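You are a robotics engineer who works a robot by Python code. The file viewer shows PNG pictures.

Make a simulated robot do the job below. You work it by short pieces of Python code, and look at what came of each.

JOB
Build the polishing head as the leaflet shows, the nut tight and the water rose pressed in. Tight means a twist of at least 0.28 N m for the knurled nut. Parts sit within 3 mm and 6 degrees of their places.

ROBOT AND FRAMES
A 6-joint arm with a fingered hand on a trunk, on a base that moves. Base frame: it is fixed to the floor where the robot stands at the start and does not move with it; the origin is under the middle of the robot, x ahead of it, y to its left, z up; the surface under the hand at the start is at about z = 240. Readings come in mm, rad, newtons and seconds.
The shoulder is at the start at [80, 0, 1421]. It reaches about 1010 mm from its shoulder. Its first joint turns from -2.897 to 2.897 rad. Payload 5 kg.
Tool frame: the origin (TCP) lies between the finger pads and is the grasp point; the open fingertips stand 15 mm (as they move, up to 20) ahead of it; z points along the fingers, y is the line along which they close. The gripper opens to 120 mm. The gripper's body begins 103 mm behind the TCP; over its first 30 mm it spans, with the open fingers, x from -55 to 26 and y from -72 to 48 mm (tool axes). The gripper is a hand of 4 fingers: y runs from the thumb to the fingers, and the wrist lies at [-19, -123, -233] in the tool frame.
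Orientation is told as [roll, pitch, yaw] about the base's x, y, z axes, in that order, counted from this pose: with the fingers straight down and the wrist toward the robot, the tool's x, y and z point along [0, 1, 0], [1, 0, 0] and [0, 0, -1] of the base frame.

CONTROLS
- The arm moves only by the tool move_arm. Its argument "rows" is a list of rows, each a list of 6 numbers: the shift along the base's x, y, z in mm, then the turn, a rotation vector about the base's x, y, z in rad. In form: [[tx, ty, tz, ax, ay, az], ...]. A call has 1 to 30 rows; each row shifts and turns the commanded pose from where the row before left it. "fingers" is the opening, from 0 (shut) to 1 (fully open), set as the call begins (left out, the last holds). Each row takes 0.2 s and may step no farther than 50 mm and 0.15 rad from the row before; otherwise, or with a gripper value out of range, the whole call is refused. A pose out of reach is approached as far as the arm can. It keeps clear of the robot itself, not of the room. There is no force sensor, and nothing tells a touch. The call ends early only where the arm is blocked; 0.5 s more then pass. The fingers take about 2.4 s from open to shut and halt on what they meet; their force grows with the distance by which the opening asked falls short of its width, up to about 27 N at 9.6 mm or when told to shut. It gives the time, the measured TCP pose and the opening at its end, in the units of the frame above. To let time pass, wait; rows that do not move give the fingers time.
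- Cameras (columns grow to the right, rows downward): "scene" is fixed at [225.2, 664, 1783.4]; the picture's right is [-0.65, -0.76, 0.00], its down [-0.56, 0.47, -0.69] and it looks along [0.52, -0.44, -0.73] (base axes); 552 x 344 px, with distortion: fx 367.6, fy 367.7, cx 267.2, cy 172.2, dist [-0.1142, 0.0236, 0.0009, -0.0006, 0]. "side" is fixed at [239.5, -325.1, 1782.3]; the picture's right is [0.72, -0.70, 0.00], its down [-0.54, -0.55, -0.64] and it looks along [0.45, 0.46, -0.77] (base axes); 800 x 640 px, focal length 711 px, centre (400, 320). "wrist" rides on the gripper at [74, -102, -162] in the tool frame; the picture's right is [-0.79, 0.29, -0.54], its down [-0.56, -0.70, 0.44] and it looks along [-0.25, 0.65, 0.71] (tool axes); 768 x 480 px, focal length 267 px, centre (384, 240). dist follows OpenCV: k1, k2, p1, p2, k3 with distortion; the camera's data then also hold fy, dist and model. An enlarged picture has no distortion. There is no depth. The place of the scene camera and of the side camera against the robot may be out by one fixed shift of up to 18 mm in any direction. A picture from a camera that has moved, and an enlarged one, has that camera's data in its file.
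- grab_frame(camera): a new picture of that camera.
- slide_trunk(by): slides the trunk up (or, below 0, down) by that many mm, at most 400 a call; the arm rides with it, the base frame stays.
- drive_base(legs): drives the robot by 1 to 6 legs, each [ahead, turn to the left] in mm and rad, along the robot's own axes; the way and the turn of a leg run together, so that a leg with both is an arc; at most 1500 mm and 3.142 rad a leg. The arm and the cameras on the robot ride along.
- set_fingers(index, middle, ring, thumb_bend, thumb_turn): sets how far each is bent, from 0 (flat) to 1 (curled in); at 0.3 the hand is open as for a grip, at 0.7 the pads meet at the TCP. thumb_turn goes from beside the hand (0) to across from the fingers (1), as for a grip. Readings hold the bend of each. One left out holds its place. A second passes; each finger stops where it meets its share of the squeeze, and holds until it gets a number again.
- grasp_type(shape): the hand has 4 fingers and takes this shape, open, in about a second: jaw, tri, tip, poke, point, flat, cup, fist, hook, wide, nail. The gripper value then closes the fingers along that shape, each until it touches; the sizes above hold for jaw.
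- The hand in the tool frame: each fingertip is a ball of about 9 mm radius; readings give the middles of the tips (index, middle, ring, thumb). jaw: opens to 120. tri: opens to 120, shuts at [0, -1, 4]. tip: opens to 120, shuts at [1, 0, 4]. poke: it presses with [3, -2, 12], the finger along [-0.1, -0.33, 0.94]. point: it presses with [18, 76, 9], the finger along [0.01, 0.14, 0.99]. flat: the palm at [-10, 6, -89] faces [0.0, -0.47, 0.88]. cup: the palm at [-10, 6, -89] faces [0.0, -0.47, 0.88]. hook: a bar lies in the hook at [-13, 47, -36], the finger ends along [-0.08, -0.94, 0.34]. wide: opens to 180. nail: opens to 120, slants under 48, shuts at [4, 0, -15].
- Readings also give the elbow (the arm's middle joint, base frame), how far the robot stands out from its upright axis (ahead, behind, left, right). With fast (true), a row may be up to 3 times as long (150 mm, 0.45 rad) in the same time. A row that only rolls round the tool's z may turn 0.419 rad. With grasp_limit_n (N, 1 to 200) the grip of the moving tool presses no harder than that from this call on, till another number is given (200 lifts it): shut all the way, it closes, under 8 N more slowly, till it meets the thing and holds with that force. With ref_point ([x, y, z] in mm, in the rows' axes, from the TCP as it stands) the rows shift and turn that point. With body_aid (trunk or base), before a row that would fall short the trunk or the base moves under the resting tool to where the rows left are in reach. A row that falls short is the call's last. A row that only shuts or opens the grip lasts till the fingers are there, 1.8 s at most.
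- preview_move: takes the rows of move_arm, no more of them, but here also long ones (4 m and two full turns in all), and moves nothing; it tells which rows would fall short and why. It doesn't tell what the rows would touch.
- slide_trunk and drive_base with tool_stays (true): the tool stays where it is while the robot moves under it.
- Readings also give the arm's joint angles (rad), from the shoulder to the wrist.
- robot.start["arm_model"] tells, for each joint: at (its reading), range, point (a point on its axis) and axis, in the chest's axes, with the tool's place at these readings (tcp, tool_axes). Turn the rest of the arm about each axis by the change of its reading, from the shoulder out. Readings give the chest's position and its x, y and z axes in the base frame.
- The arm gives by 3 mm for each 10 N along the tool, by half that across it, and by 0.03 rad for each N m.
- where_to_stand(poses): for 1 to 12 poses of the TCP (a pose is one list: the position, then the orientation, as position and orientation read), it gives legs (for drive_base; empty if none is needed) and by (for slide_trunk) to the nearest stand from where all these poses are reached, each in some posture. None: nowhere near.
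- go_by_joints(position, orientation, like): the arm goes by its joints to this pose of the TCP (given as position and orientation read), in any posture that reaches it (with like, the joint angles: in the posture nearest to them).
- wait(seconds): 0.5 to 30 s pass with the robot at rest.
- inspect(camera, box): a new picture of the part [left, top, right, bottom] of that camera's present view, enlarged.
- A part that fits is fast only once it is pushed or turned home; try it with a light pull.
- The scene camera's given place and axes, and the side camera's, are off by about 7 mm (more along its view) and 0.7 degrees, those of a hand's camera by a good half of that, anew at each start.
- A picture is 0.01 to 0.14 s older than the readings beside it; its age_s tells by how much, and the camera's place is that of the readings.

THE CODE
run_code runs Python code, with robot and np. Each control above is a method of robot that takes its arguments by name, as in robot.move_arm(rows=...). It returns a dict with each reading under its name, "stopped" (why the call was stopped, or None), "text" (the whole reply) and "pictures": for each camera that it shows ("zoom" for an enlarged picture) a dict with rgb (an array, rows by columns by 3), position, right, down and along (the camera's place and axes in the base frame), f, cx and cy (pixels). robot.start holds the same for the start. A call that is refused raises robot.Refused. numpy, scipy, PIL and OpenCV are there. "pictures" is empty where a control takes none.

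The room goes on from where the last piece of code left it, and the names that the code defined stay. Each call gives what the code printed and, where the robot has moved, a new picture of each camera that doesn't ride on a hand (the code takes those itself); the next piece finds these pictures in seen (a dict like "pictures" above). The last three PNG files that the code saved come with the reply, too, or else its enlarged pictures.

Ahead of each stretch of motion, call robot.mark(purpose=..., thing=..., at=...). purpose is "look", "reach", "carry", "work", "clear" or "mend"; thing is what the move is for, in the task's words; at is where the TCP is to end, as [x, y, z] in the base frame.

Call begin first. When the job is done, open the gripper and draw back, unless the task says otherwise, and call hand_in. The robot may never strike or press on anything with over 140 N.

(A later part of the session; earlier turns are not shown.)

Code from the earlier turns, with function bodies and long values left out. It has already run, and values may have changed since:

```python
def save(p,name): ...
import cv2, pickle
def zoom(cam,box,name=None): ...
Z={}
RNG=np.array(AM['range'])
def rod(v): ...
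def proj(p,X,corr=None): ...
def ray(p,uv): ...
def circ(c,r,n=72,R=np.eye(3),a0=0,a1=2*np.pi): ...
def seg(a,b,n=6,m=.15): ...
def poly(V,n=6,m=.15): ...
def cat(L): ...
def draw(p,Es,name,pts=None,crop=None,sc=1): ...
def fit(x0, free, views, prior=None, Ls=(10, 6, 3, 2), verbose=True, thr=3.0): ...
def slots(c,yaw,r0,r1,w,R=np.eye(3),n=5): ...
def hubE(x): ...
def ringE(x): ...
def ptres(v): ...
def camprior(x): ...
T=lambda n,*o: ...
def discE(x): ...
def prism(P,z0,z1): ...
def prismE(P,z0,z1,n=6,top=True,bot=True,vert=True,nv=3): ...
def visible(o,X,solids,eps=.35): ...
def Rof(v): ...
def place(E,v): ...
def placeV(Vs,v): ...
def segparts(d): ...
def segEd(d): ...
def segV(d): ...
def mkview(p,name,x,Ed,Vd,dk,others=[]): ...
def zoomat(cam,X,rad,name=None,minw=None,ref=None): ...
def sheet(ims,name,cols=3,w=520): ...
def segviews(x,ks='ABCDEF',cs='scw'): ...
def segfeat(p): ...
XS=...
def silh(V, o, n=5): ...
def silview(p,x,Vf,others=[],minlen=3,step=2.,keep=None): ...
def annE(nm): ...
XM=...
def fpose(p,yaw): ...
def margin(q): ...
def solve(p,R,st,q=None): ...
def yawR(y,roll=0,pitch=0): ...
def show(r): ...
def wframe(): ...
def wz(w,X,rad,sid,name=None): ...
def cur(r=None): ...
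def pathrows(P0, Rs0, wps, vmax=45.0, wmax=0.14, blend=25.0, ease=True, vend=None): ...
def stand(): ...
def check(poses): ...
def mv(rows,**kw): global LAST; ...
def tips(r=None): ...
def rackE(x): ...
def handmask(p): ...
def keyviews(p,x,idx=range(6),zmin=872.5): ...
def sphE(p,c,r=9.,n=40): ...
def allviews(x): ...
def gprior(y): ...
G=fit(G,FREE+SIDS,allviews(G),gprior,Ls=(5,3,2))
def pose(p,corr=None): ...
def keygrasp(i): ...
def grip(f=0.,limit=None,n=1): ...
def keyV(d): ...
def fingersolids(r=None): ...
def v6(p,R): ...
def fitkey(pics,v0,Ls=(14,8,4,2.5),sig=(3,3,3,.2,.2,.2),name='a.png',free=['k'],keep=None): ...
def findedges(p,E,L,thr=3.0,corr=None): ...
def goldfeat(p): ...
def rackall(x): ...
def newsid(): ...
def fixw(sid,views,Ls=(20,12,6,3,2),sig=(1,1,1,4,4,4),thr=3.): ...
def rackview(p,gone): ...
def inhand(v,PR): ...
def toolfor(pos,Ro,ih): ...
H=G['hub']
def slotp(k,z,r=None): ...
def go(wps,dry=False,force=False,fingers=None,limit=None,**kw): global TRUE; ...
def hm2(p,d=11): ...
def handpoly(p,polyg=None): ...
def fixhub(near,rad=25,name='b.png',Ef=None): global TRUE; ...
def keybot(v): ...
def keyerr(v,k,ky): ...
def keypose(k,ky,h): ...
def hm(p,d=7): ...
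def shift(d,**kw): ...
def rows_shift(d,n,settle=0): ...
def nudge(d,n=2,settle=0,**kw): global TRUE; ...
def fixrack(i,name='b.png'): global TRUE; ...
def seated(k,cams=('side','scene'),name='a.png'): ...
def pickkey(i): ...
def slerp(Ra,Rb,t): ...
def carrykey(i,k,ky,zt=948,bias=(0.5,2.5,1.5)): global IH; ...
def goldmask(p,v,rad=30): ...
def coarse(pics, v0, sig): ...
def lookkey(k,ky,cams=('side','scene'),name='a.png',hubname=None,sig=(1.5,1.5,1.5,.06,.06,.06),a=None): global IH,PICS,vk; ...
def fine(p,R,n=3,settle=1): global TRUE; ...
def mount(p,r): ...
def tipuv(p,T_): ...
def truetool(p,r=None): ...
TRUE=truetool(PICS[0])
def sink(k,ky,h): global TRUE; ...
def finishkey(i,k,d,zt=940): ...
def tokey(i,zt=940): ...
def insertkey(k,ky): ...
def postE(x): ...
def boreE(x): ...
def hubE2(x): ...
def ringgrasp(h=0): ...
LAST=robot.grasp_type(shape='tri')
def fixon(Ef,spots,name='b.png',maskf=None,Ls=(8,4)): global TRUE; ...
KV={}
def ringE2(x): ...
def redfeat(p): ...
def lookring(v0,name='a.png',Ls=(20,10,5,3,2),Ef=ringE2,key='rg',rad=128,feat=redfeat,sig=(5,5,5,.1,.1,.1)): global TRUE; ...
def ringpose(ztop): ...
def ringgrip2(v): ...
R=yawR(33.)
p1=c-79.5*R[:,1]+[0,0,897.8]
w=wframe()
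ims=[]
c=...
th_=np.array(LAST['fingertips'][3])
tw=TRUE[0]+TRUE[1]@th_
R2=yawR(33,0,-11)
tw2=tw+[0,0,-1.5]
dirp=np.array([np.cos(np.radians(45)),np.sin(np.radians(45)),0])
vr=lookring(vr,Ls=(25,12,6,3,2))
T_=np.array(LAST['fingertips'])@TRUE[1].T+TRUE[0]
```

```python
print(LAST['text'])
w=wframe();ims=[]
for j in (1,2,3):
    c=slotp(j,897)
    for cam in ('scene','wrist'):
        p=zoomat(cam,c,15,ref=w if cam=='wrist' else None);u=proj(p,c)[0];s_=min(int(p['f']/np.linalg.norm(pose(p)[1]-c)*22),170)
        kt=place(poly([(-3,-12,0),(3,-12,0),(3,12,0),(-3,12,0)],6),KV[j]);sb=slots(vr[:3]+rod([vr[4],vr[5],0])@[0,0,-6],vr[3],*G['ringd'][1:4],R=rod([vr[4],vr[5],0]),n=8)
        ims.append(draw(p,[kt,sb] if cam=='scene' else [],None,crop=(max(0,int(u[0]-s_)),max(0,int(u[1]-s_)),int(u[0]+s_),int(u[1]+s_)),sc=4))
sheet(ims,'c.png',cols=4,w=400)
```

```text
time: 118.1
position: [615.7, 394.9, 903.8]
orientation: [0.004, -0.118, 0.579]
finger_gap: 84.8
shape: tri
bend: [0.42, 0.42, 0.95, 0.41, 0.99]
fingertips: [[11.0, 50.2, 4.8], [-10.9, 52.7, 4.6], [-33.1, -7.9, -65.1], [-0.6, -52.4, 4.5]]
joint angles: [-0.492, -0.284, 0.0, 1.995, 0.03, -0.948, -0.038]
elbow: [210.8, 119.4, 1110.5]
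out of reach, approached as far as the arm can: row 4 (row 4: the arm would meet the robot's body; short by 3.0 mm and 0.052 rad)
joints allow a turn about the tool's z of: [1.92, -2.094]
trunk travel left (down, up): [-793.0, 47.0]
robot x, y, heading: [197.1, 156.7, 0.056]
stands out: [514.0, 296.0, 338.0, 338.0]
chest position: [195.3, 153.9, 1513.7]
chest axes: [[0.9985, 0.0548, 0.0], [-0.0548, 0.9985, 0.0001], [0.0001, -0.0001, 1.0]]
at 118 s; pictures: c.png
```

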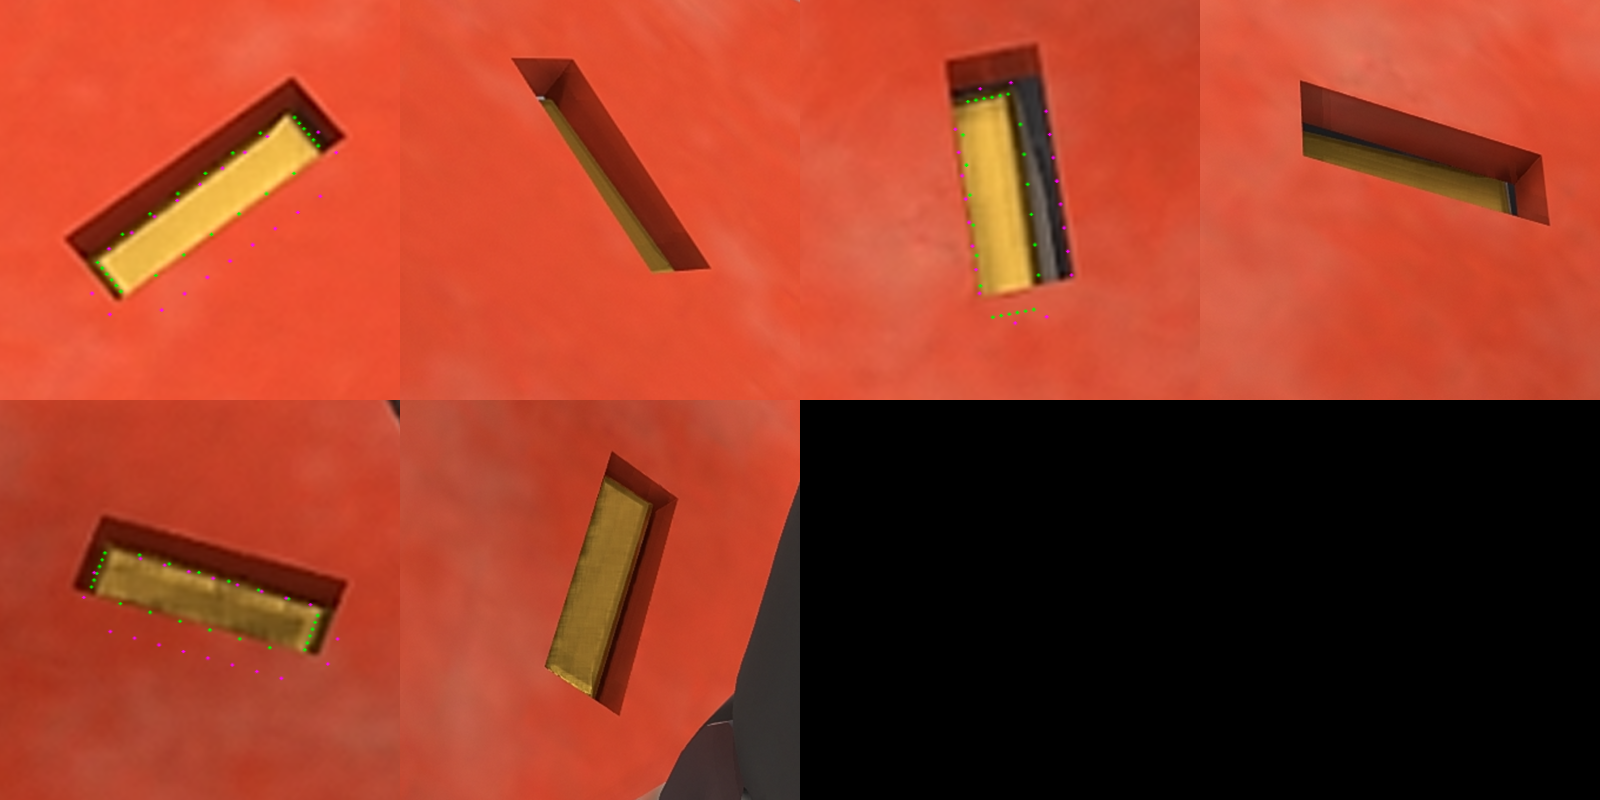

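```python
def margin(q):
    m=np.minimum(q-RNG[:,0],RNG[:,1]-q); return min(q[1]+.26,RNG[1,1]-q[1],m[3]-.25,m[4],m[5],m[6])
def mv(rows,**kw):
    global LAST
    for i in range(0,len(rows),30):
        LAST=robot.move_arm(rows=rows[i:i+30],**kw)
        if 'out of reach' in LAST['text']: LAST['stopped']=LAST['stopped'] or 'fell short'
        if LAST['stopped']: print('STOPPED',LAST['stopped'],LAST['text']);break
    return LAST
dd=np.array([np.cos(np.radians(100)),np.sin(np.radians(100)),0])*4+[0,0,-.5]
print(robot.preview_move(rows=[[float(a) for a in dd]+[0,0,0]])['text'])
nudge(dd,4,settle=1,fingers=79/120)
vr=lookring(vr,Ls=(25,12,6,3,2))
T_=np.array(LAST['fingertips'])@TRUE[1].T+TRUE[0];print(T_-vr[:3],np.linalg.norm((T_-vr[:3])[:,:2],axis=1))
```

```text
every row is in reach
fingertips at the last pose, as now bent (base frame): [[652.0, 435.0, 904.0], [665.0, 417.0, 905.0], [620.0, 362.0, 967.0], [571.0, 369.0, 893.0]]
t 119.5 read [614.5, 398.0, 902.4] aim [614.05 398.36 902.96] [11.7, 49.7, 5.2] [0.7, -49.6, 4.4]
fit [(180, 0.11), (147, 0.14), (105, 0.13)]
true-aim [-0.4   0.1  -0.27] woff [-1.   -0.05 -0.16 -0.94  0.38 -0.25]
rg [680.6  437.03 886.27] [32.96 -0.04 -0.01]
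[[ -31.49   -1.48   17.28]
 [ -20.46  -21.03   17.41]
 [ -61.83  -75.08   79.97]
 [-108.16  -64.57    6.12]] [ 31.53  29.34  97.26 125.97]
at 119 s; pictures: scene, side, a.png
```

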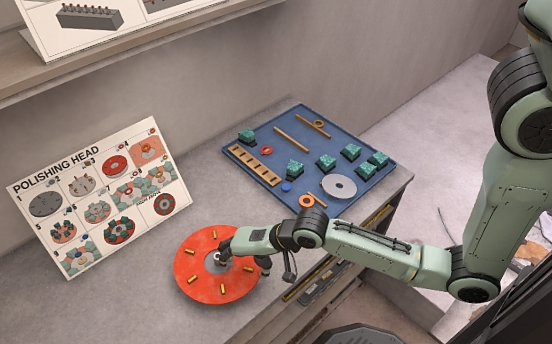

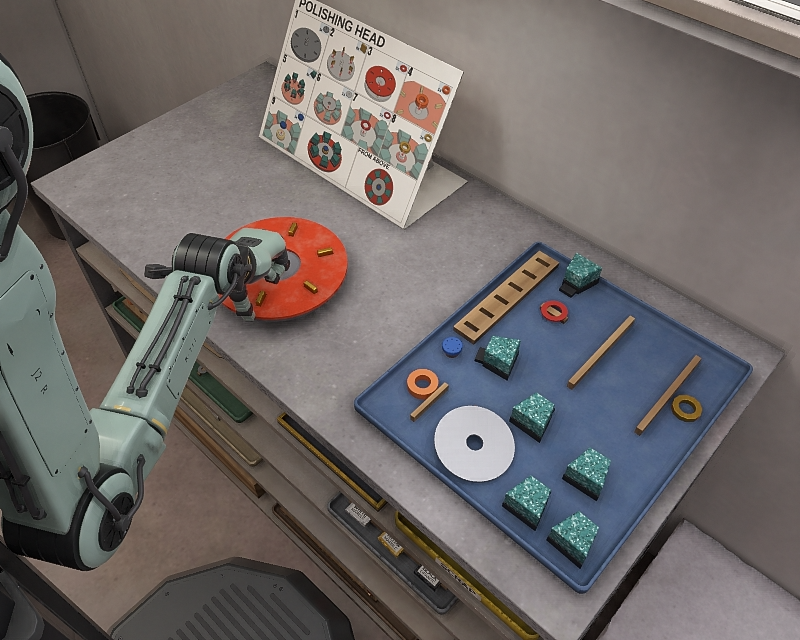

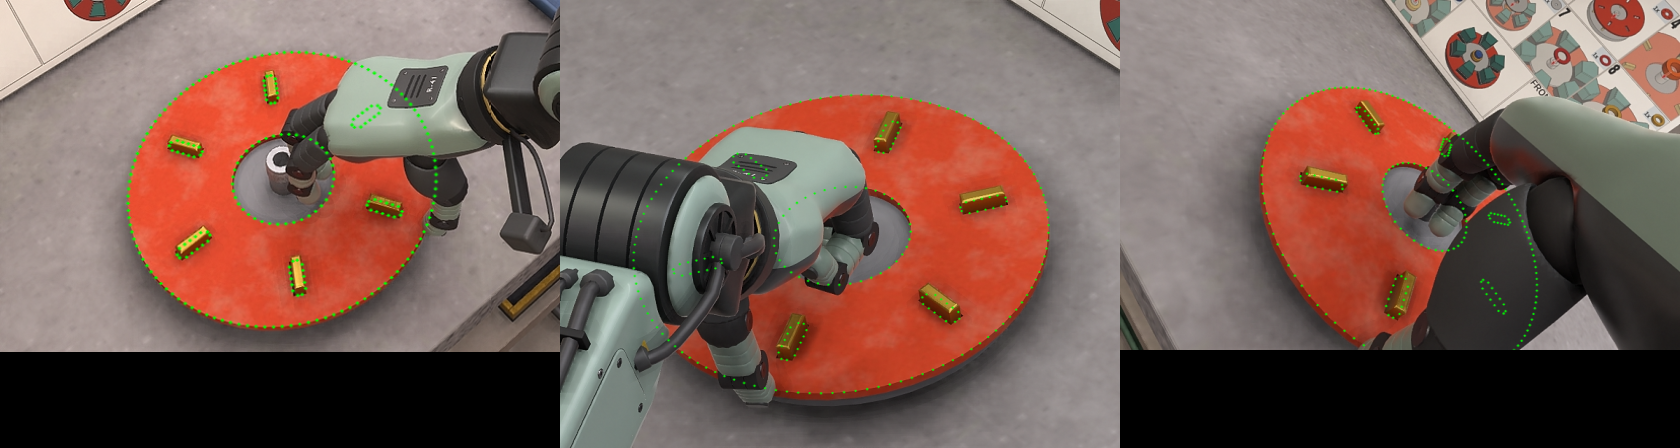

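```python
for k_ in 'ABCDEF':
    Z['w'+k_]['id']='p0';XS[k_][:3]+=np.array([1.3,-3.8,-2.3])
for Ls in [(10,5),(3,2)]:
    XS=fit(XS,list('ABCDEF')+(['segd'] if Ls[0]==3 else []),segviews(XS),Ls=Ls,thr=6,verbose=False,prior=lambda y:[y[k][j]/.002 for k in 'ABCDEF' for j in (4,5)]+[(y['segd'][3]-12)/.01])
for k_ in 'ABCDEF': print(k_,XS[k_][:3],np.degrees(XS[k_][3]))
print(XS['segd'])
for k_ in ('spacer','washer'): XM[k_][:3]+=np.array([1.2,-3.6,-2.4])
XM=fit(XM,list(XM),[(Z['s_rose'],annE('spacer')),(Z['c_disc'],annE('spacer')),(Z['s_keys'],annE('washer')),(Z['c_k'],annE('washer')),(Z['w_k'],annE('washer')),(Z['w1_k'],annE('washer'))],Ls=(6,3,2));print(XM);G.update(XM)
SP=XM['spacer'][:3].copy();VRING=vr.copy()
def spgrasp(h=0): R=yawR(3);return SP-1.0*R[:,1]+[0,0,-5.0+4.7+h],R
robot.mark(purpose='clear',thing='red ring',at=list(TRUE[0]+[0,0,40]))
P0,Ra=TRUE;p,R=spgrasp(30)
robot.mark(purpose='reach',thing='spacer',at=list(spgrasp()[0]))
go([(P0+[0,0,22],slerp(Ra,yawR(33),.4)),(np.r_[P0[:2]*.9+p[:2]*.1,945],yawR(30)),(np.r_[P0[:2]*.06+p[:2]*.94,930],slerp(yawR(30),R,.95)),(p,R)],blend=20,fingers=60/120)
print(LAST['fingertips'])
def trayE(x): return cat([annE('spacer')(x),rackE(x)])
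ps=fixon(trayE,[(SP+[70,20,0],110),(SP,35)])
```

```text
A [ 655.47 -147.4   856.85] 5.086589437127748
B [ 659.18 -222.33  857.07] 0.9877653983765169
C [ 749.18 -178.59  856.76] 7.700279428789222
D [766.47 -66.7  856.97] 4.0385394347991985
E [813.76  40.6  856.99] 111.68835620037933
F [1044.88   59.35  856.9 ] 182.09314265484596
[45.58 55.66 33.78 12.    0.86 39.99 15.27 25.69  7.34]
fit [(64, 0.06), (64, 0.09), (64, 0.09), (64, 0.07), (64, 0.06), (64, 0.1)]
{'spacer': array([693.56,  94.58, 870.51,  -0.  ,   0.  ]), 'spacerd': array([23.95, 12.66]), 'washer': array([956.06,  43.09, 867.74,  -0.  ,   0.  ]), 'washerd': array([21.99, 12.65])}
rows 11 margin -0.01 elbow z 1106 [ 0.35 -0.17  0.    1.94  0.23 -1.16 -0.38]
every row is in reach
fingertips at the last pose, as now bent (base frame): [[742.0, 107.0, 896.0], [742.0, 85.0, 896.0], [687.0, 61.0, 966.0], [644.0, 91.0, 897.0]]
Traceback (most recent call last):
  File "code66", line 14, in <module>
    go([(P0+[0,0,22],slerp(Ra,yawR(33),.4)),(np.r_[P0[:2]*.9+p[:2]*.1,945],yawR(30)),(np.r_[P0[:2]*.06+p[:2]*.94,930],slerp(yawR(30),R,.95)),(p,R)],blend=20,fingers=60/120)
    ~~^^^^^^^^^^^^^^^^^^^^^^^^^^^^^^^^^^^^^^^^^^^^^^^^^^^^^^^^^^^^^^^^^^^^^^^^^^^^^^^^^^^^^^^^^^^^^^^^^^^^^^^^^^^^^^^^^^^^^^^^^^^^^^^^^^^^^^^^^^^^^^^^^^^^^^^^^^^^^^^^^^^^^^
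  File "code36", line 8, in go
    if not force: raise RuntimeError('out of reach in my model')
                  ^^^^^^^^^^^^^^^^^^^^^^^^^^^^^^^^^^^^^^^^^^^^^^
RuntimeError: out of reach in my model
at 119 s; pictures: scene, side
```

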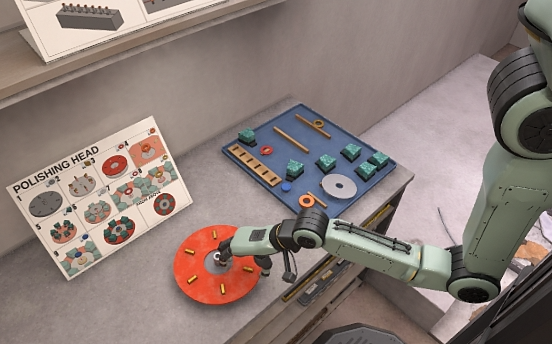

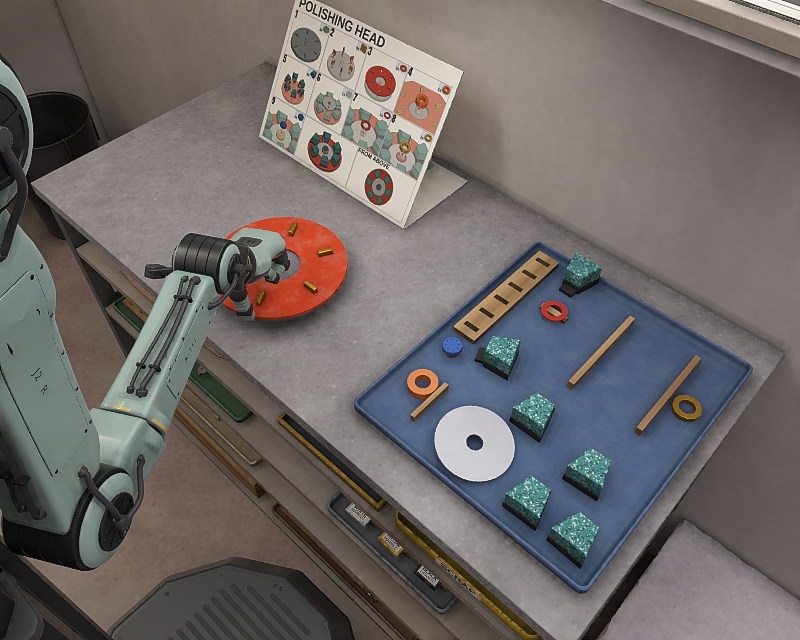

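```python
def go(wps,dry=False,fingers=None,limit=None,**kw):
    global TRUE
    rows,poses=pathrows(*TRUE,wps,**kw);m,ez,q=check(poses)
    pv=robot.preview_move(rows=rows[:30])['text'];ok='every row is in reach' in pv
    if dry or not ok or (len(rows)>30 and m<0) or ez<1000:
        print('rows',len(rows),'margin %.2f elbow z %.0f'%(m,ez),q,pv)
        if dry: return
        raise RuntimeError('not moved: out of reach')
    a={}
    if fingers is not None: a['fingers']=float(fingers)
    if limit is not None: a['grasp_limit_n']=limit
    mv(rows,**a);p,R=cur();TRUE=(np.array(wps[-1][0],float),wps[-1][1])
    print('n',len(rows),'m %.2f'%m,'t',LAST['time'],'at',p,'read-aim',p-TRUE[0],cv2.Rodrigues(R@TRUE[1].T)[0].ravel()*1000,'gap',LAST['finger_gap'])
    if LAST['stopped']: TRUE=(p,R);raise RuntimeError('stopped')
go([(P0+[0,0,22],slerp(Ra,yawR(33),.5)),(np.r_[P0[:2]*.9+p[:2]*.1,945],yawR(30)),(np.r_[P0[:2]*.06+p[:2]*.94,930],slerp(yawR(30),R,.95)),(p,R)],blend=20)
def trayE(x): return cat([annE('spacer')(x),rackE(x)])
ps=fixon(trayE,[(SP+[70,20,0],110),(SP,35)])
for j in range(6):
    v0=KV[j];KV[j]=fitkey([zoomat(c,v0[:3]-[0,0,8],20) for c in ('side','scene')],v0,Ls=(6,4,2.5),sig=(1,1,1,.03,.03,.03),name=None,keep=lambda P:P[:,2]>887.5)
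```

```text
n 11 m -0.01 t 122.1 at [692.2  93.9 900.6] read-aim [-0.36 -0.63  0.39] [-3.   -0.17  5.64] gap 79.0
fit [(85, 0.04)]
wrist offset [-1.58 -0.31  0.21  0.15  0.71  0.51]
fit [(83, 0.04), (28, 0.11)]
wrist offset [-1.6  -0.28  0.33  0.07  0.98  0.5 ]
true-aim [ 0.23 -0.92  0.14] [-4.09  0.15  3.92]
fit [(48, 0.24), (47, 0.25)]
key [751.54 482.81 897.38] [122.75   0.31   0.18] 27.208035732059578
fit [(28, 0.3), (40, 0.28)]
key [675.68 521.09 897.65] [185.61   0.28   0.31] 27.208035732059578
fit [(41, 0.12), (44, 0.53)]
key [604.41 475.51 896.6 ] [241.05  -3.36  -0.6 ] 27.208035732059578
fit [(42, 0.37), (41, 0.16)]
key [608.77 389.94 897.86] [302.11   0.26   0.19] 27.208035732059578
fit [(45, 0.5), (49, 0.71)]
key [684.56 351.38 897.46] [364.16   1.88   0.34] 27.208035732059578
fit [(26, 0.24), (46, 0.19)]
key [756.43 398.3  896.65] [422.35  -2.56  -0.52] 27.208035732059578
at 122 s; pictures: scene, side, b.png
```

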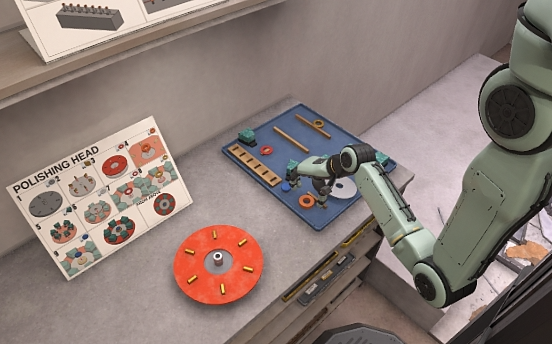

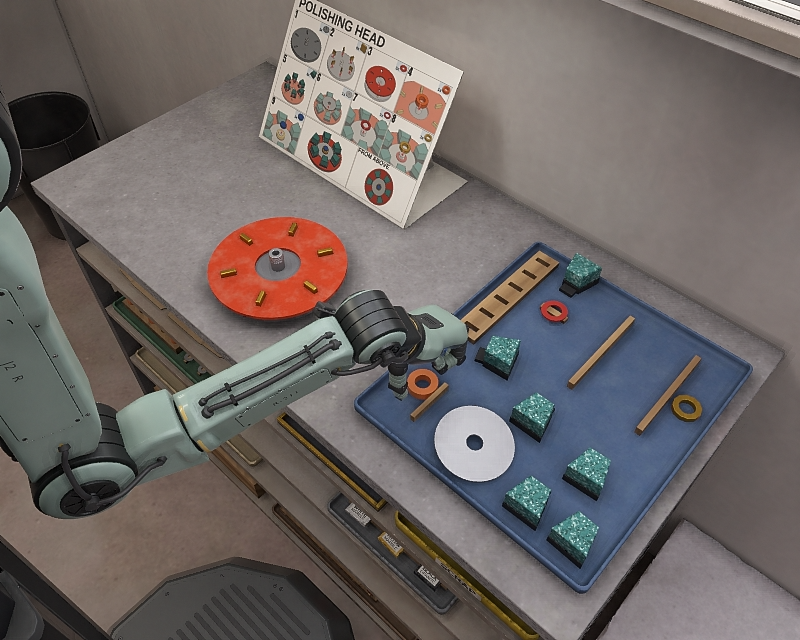

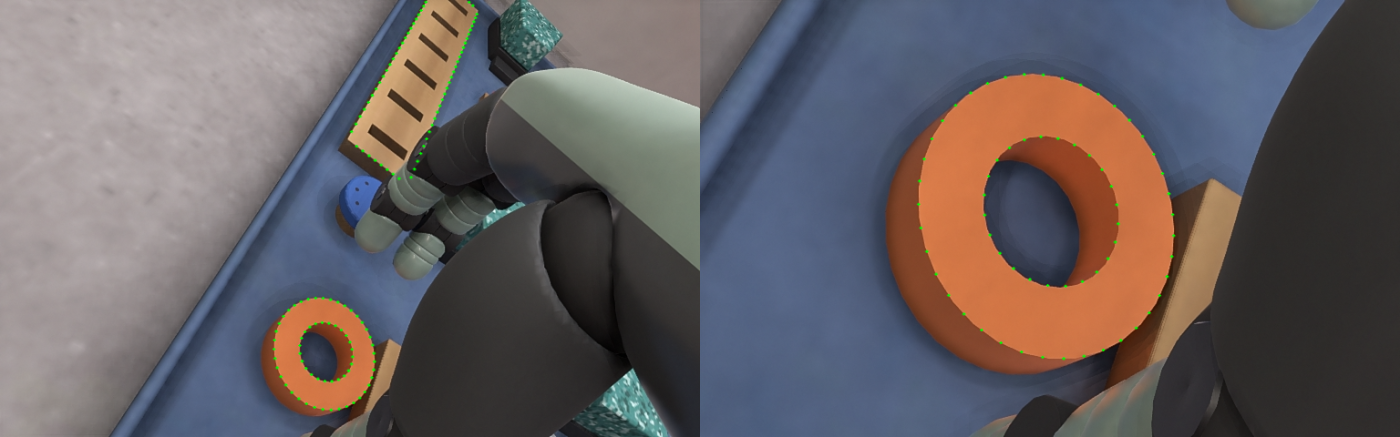

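```python
p,R=spgrasp(1.2)
go([(p+[0,0,12],R),(p,R)],vmax=18,blend=6,fingers=58/120)
grip(0,8)
def annE2(key,d):
    def f(x):
        v=x[key];R=rod([v[4],v[5],0]);return cat([circ(v[:3],d[0],60,R),circ(v[:3],d[1],36,R)])
    return f
def plain(p):
    q={k:v for k,v in p.items() if k!='_g'};q['mask']=hm(p,9);return q
def lookheld(v0,Ef,key,rad,static=None,name='a.png',Ls=(16,8,4,2.5),feat=plain,sig=(3,3,3,.01,.08,.08),cams=('scene','side'),wide=None):
    # the held part in all cameras; the wrist picture is fixed on still landmarks at the same time
    global TRUE,PICS
    v0=np.array(v0,float);w=wframe();sid=newsid()
    if static:
        ps=[wz(w,X,r_,sid) for X,r_ in wide]
        for p in ps: p['mask']=hm(p,11)&handpoly(p)
        fixw(sid,[(p,static) for p in ps],Ls=(8,4,3,2))
        new=truetool(ps[0]);ih=inhand(v0,TRUE);print('true-aim',new[0]-TRUE[0]);TRUE=new;v0=v6(TRUE[0]+TRUE[1]@ih[0],TRUE[1]@ih[1])
    pw=feat(wz(w,v0[:3],rad,sid));PICS=[pw]+[feat(zoomat(c,v0[:3],rad)) for c in cams]
    x=fit({key:v0},[key],[(p,Ef) for p in PICS],Ls=Ls,prior=lambda y:(y[key]-v0)/sig)
    v=x[key];print(key,v[:3],np.degrees(v[3:]),'off axis',v[:2]-H[:2])
    if name:
        ims=[]
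        for p in PICS:
            E=Ef(x);m=findedges(p,E,2.5,3)[2];u=proj(p,v[:3])[0];s_=p['f']/np.linalg.norm(pose(p)[1]-v[:3])*rad*1.3;H_,W_=p['rgb'].shape[:2]
            ims.append(draw(p,[(E[0][m],),(E[0][~m],)],None,crop=[int(max(0,u[0]-s_)),int(max(0,u[1]-s_)),int(min(W_,u[0]+s_)),int(min(H_,u[1]+s_))],sc=max(1,int(round(260/s_)))))
        sheet(ims,name,cols=len(ims),w=500)
    return v
spE=annE2('o',XM['spacerd'])
vs=lookheld(np.r_[SP,0,0,0],spE,'o',28,static=rackE,wide=[(SP+[170,30,0],130)]);IHS=inhand(vs,TRUE);print(IHS[0])
```

```text
n 4 m 0.08 t 123.3 at [693.7  94.3 871.8] read-aim [ 1.14 -0.23  0.39] [-6.04  0.7  -4.36] gap 58.1
grip t 124.8 gap 39.6 [[12.4, 28.3, 4.9], [-10.9, 27.9, 5.4], [-33.3, -7.4, -70.7], [-0.1, -32.0, 2.4]] [693.9, 94.4, 871.7]
fit [(72, 0.03)]
wrist offset [-0.43 -0.15 -0.   -0.63 -1.59 -1.11]
true-aim [ 0.94 -0.19  0.14]
fit [(68, 0.4), (87, 0.34), (66, 0.48)]
o [692.83  94.54 870.6 ] [-0.26  0.17  0.26] off axis [  12.58 -341.96]
[ 0.24 -0.66  0.96]
at 125 s; pictures: scene, side, a.png
```

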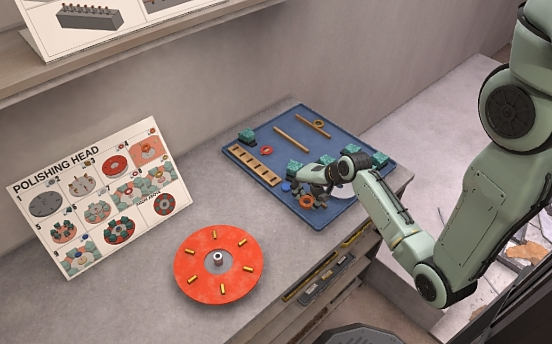

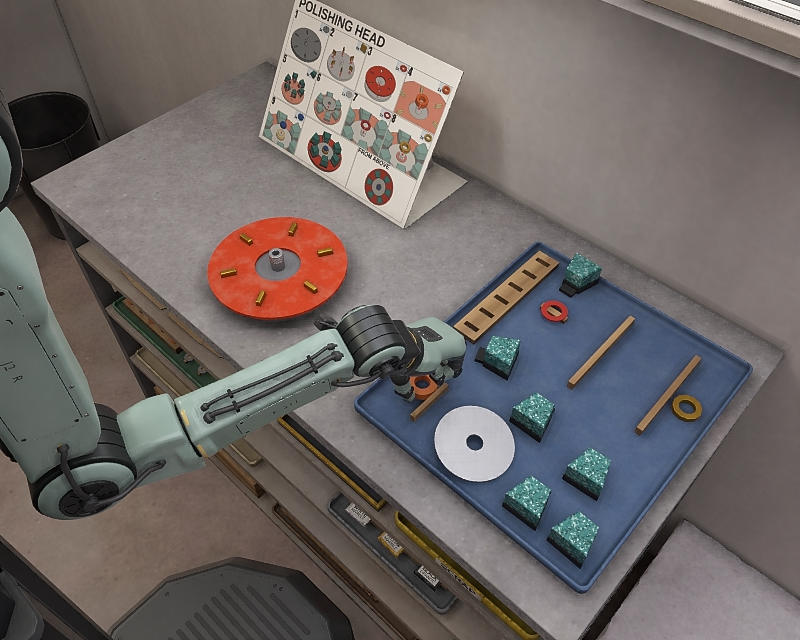

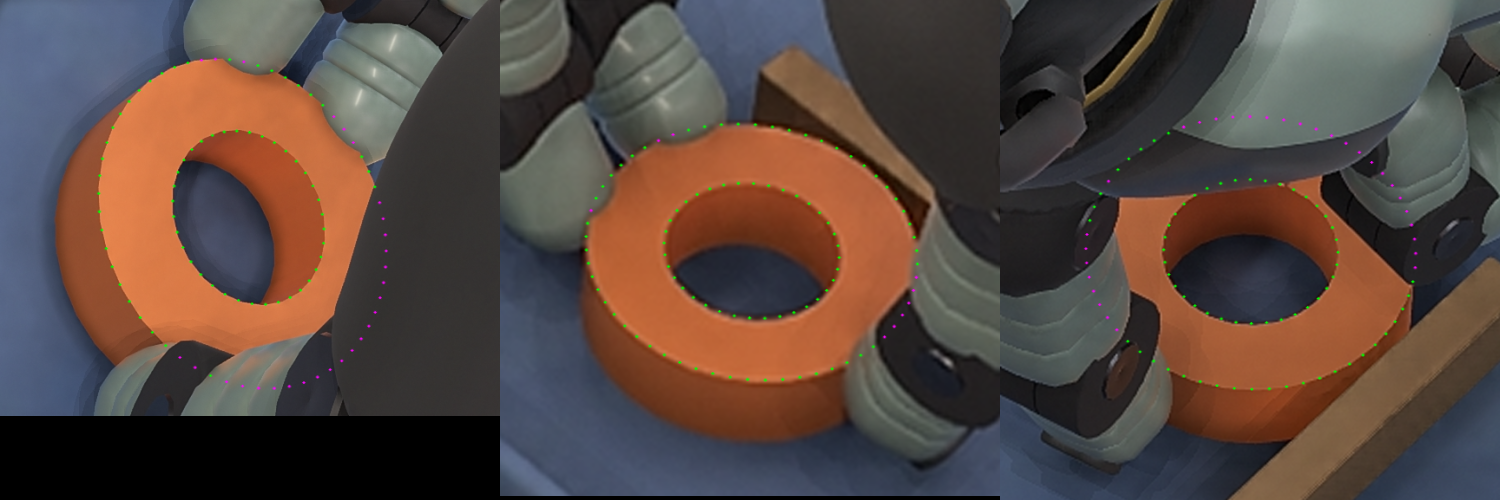

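```python
robot.mark(purpose='carry',thing='spacer',at=[680,436,896])
go([(TRUE[0]+[0,6,26],TRUE[1])],vmax=16)
def held(ih): return v6(TRUE[0]+TRUE[1]@ih[0],TRUE[1]@ih[1])
vs=lookheld(held(IHS),spE,'o',28,static=rackE,wide=[(SP+[170,30,0],130)]);IHS=inhand(vs,TRUE);print(IHS[0],LAST['fingertips'])
```

```text
n 4 m 0.08 t 126.0 at [694.4 102.  898.8] read-aim [0.89 1.66 1.24] [-0.04  0.65  0.25] gap 39.6
fit [(68, 0.04)]
wrist offset [ 0.34 -0.7  -0.31 -1.45  1.31 -0.84]
true-aim [0.52 0.74 1.06]
fit [(68, 0.38), (89, 0.22), (63, 0.24)]
o [693.24 101.38 897.23] [-0.3  -0.36  0.17] off axis [  12.98 -335.12]
[ 0.35 -0.77  1.38] [[12.4, 28.3, 4.9], [-10.9, 27.9, 5.4], [-32.8, -4.9, -77.4], [-0.1, -32.0, 2.4]]
at 126 s; pictures: scene, side, a.png
```

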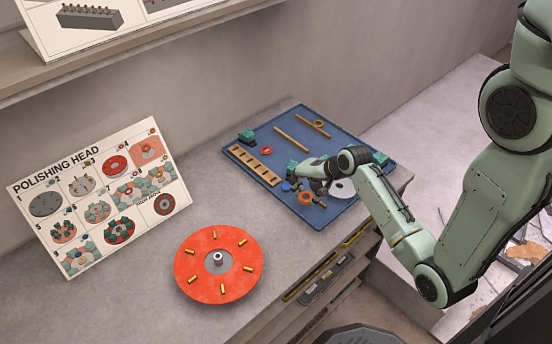

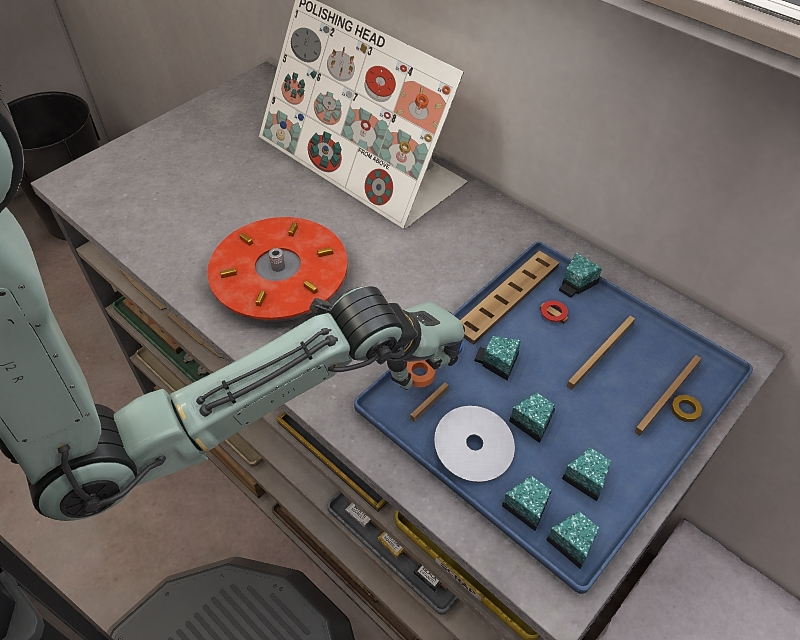

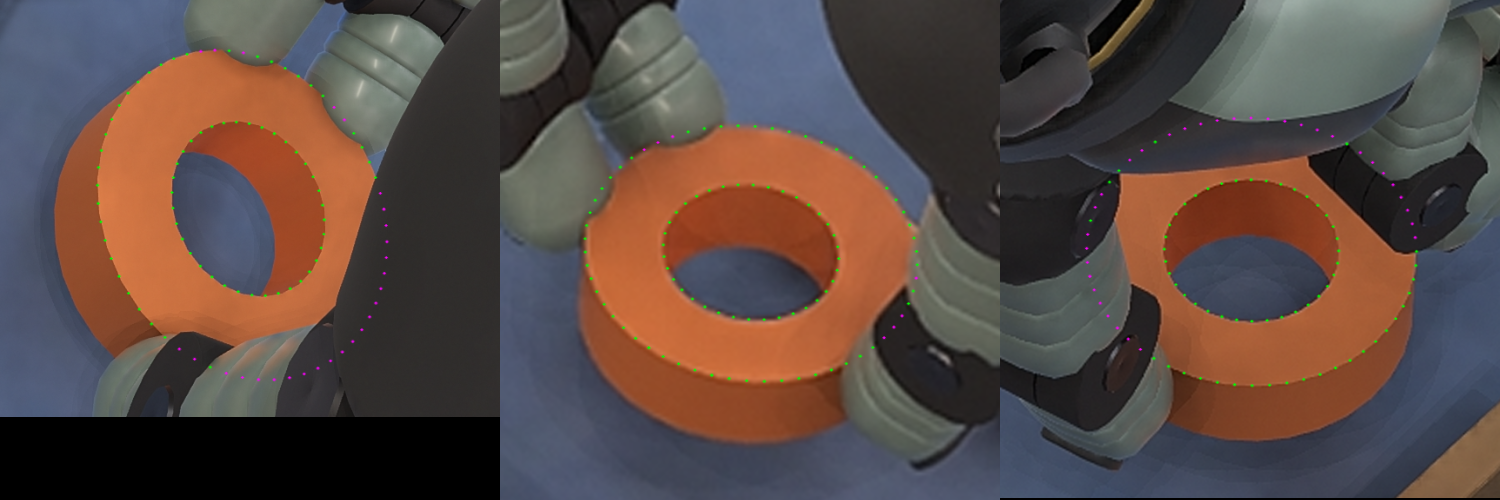

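```python
x=fit({'rg':VRING},['rg'],[(redfeat(zoomat(c,VRING[:3],128)),lambda x:cat([circ(x['rg'][:3],G['ringd'][0],120,rod([*x['rg'][4:6],0])),circ(x['rg'][:3],G['ringd'][4],60,rod([*x['rg'][4:6],0]))])) for c in ('side','scene')],Ls=(3,2),prior=lambda y:[(y['rg'][3]-VRING[3])/1e-4]);VRING=x['rg'];print(VRING)
def ringS(x):
    c=VRING[:3];return cat([circ(c,G['ringd'][0],180),circ(c,G['ringd'][4],50),slots(c,VRING[3],*G['ringd'][1:4],n=6)])
def centerpose(ztop,ih,yaw):
    # tool pose that puts a round part level on the post's axis
    R=yawR(yaw);n=R@ih[1][:,2];ax=np.cross(n,[0,0,1]);R=rod(ax)@R
    return np.r_[H[:2],ztop]-R@ih[0],R
p,R=centerpose(932.5,IHS,25);P0,Ra=TRUE
go([(np.r_[P0[:2]*.7+p[:2]*.3,935],slerp(Ra,R,.3)),(np.r_[p[:2],948],R),(p,R)],blend=18)
WIDE=[(np.r_[H[:2],886],128),(np.r_[H[:2],886]+TRUE[1][:,0]*60,70)]
vs=lookheld(held(IHS),spE,'o',28,static=ringS,wide=WIDE);IHS=inhand(vs,TRUE);print(IHS[0])
```

```text
fit [(176, 0.11), (180, 0.07)]
[680.55 437.01 886.32   0.58  -0.    -0.  ]
n 11 m 0.06 t 128.9 at [679.9 436.5 930.9] read-aim [-1.19 -0.   -2.99] [5.53 1.45 7.69] gap 39.6
fit [(203, 0.12), (132, 0.18)]
wrist offset [-2.08 -0.33 -1.71 -1.9  -0.18 -1.02]
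true-aim [-2.18  0.26 -3.64]
fit [(65, 0.32), (81, 0.24), (68, 0.11)]
o [677.93 436.74 929.23] [22.26  0.03  0.14] off axis [-2.32  0.25]
[ 0.4  -0.91  1.02]
at 129 s; pictures: scene, side, a.png
```

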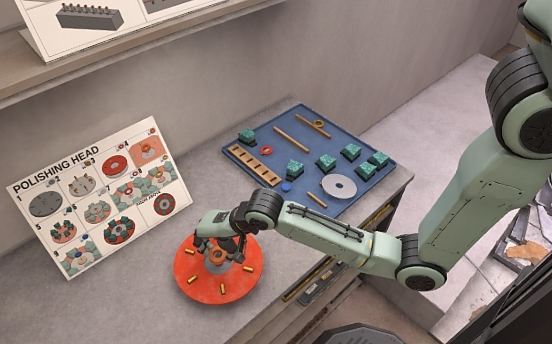

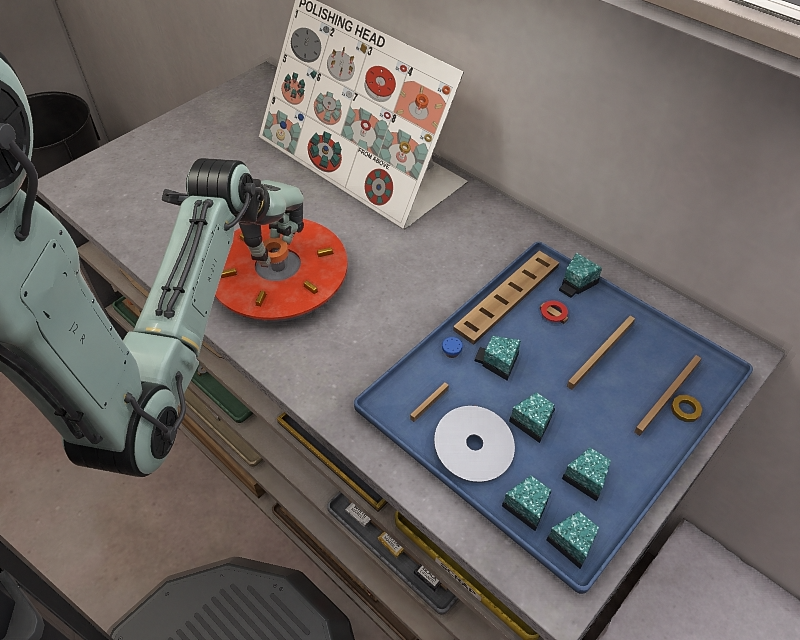

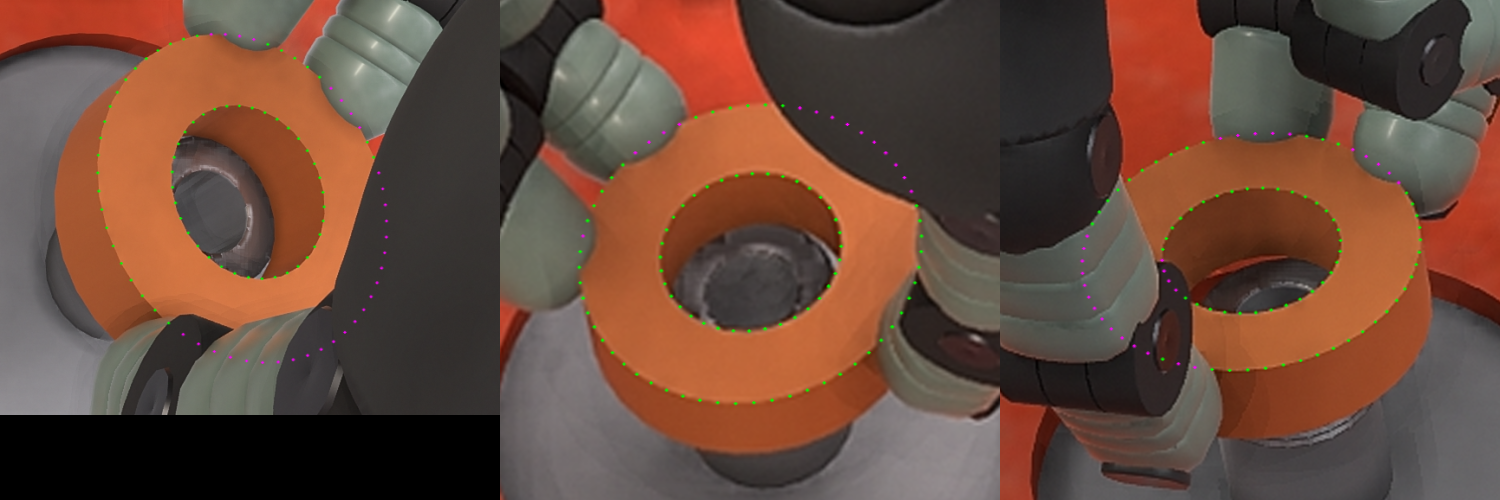

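```python
fine(*centerpose(929.0,IHS,25),n=1)
vs=lookheld(held(IHS),spE,'o',28,static=ringS,wide=WIDE,Ls=(8,4,2.5),name=None);IHS=inhand(vs,TRUE)
def sinkto(p,R,n=3):
    global TRUE
    rv=cv2.Rodrigues(R@TRUE[1].T)[0].ravel();d=p-TRUE[0]
    rows=[[d[0],d[1],-.2,*rv]]+[[0,0,(d[2]+.2)/n,0,0,0]]*n
    mv([[float(a) for a in r_] for r_ in rows]);TRUE=(p,R);print('sink t',LAST['time'],d,'read-aim',cur()[0]-p,LAST['fingertips'],LAST['finger_gap'])
if np.linalg.norm(vs[:2]-H[:2])<1.3:
    sinkto(*centerpose(922,IHS,25))
    vs=lookheld(held(IHS),spE,'o',28,static=ringS,wide=WIDE,Ls=(12,6,3));IHS=inhand(vs,TRUE);print(IHS[0])
```

```text
fine t 129.3 by [ 2.32 -0.25 -0.23] [-0.54 -2.46 -4.53] read-aim [ 0.16 -0.61  0.08]
fit [(208, 0.12), (136, 0.16)]
wrist offset [-1.21 -0.86 -0.86 -2.11  0.35  1.09]
true-aim [-0.83  0.17  0.05]
fit [(65, 0.28), (80, 0.22), (67, 0.23)]
o [679.45 436.66 928.96] [21.85  0.11  0.12] off axis [-0.8   0.16]
sink t 130.4 [ 0.79 -0.15 -6.96] read-aim [ 2.   -0.33  2.69] [[12.4, 28.3, 4.9], [-10.9, 27.9, 5.4], [-32.8, -4.9, -77.4], [-0.1, -32.0, 2.4]] 39.6
fit [(208, 0.13), (133, 0.16)]
wrist offset [-1.03  0.26  0.05 -1.38  0.13  0.58]
true-aim [ 0.6  -0.16  1.03]
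fit [(65, 0.28), (82, 0.1), (69, 0.1)]
o [680.85 436.37 923.05] [21.84  0.04  0.17] off axis [ 0.6  -0.13]
[ 0.4  -0.87  1.09]
at 130 s; pictures: scene, side, a.png
```

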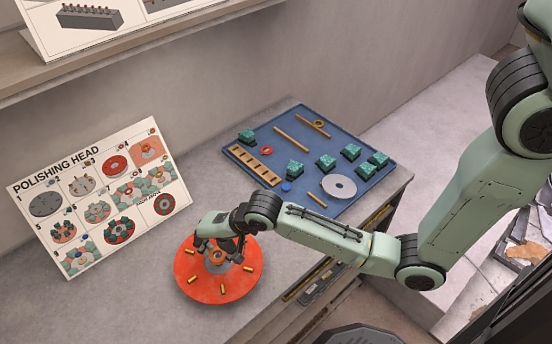

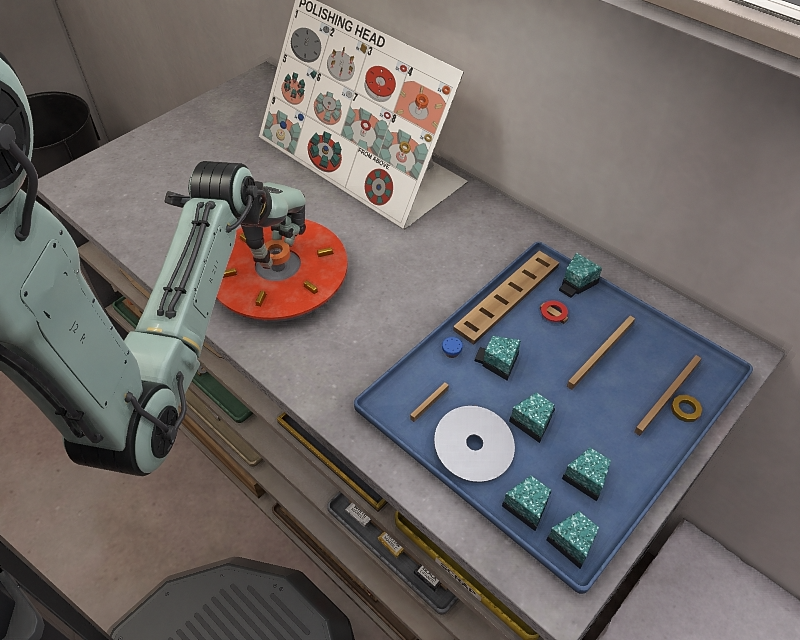

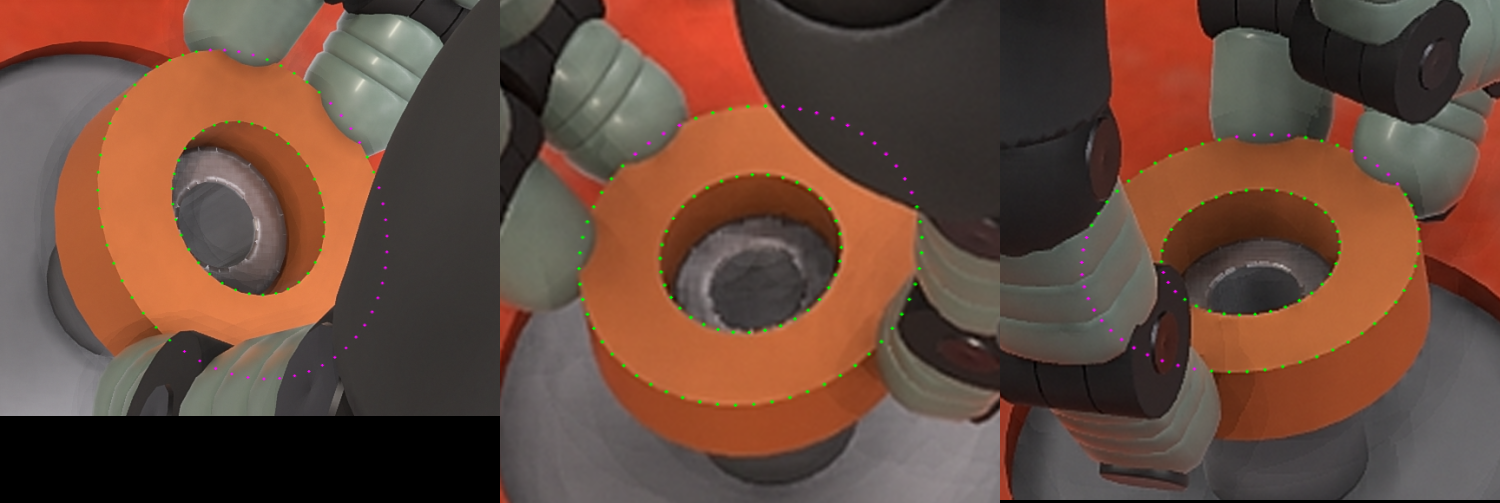

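```python
p,R=centerpose(895.6,IHS,25);go([(p,R)],vmax=10)
robot.mark(purpose='clear',thing='spacer',at=list(TRUE[0]+[0,0,45]))
grip(51/120)
w=wframe();save(w,'a.png')
LF=zoomat('wrist',[945,440,915],45,'b.png',ref=w)
LS=zoom('side',[345,158,412,212],'c.png')
```

```text
n 5 m 0.22 t 131.7 at [682.9 434.  898.6] read-aim [ 1.7  -2.5   1.91] [-3.14 -2.86  7.64] gap 39.6
grip t 133.2 gap 49.9 [[11.8, 33.0, 4.5], [-10.9, 33.0, 4.5], [-33.3, -5.0, -76.9], [0.5, -35.0, 4.2]] [683.6, 435.4, 900.6]
at 133 s; pictures: scene, side, a.png, b.png, c.png
```

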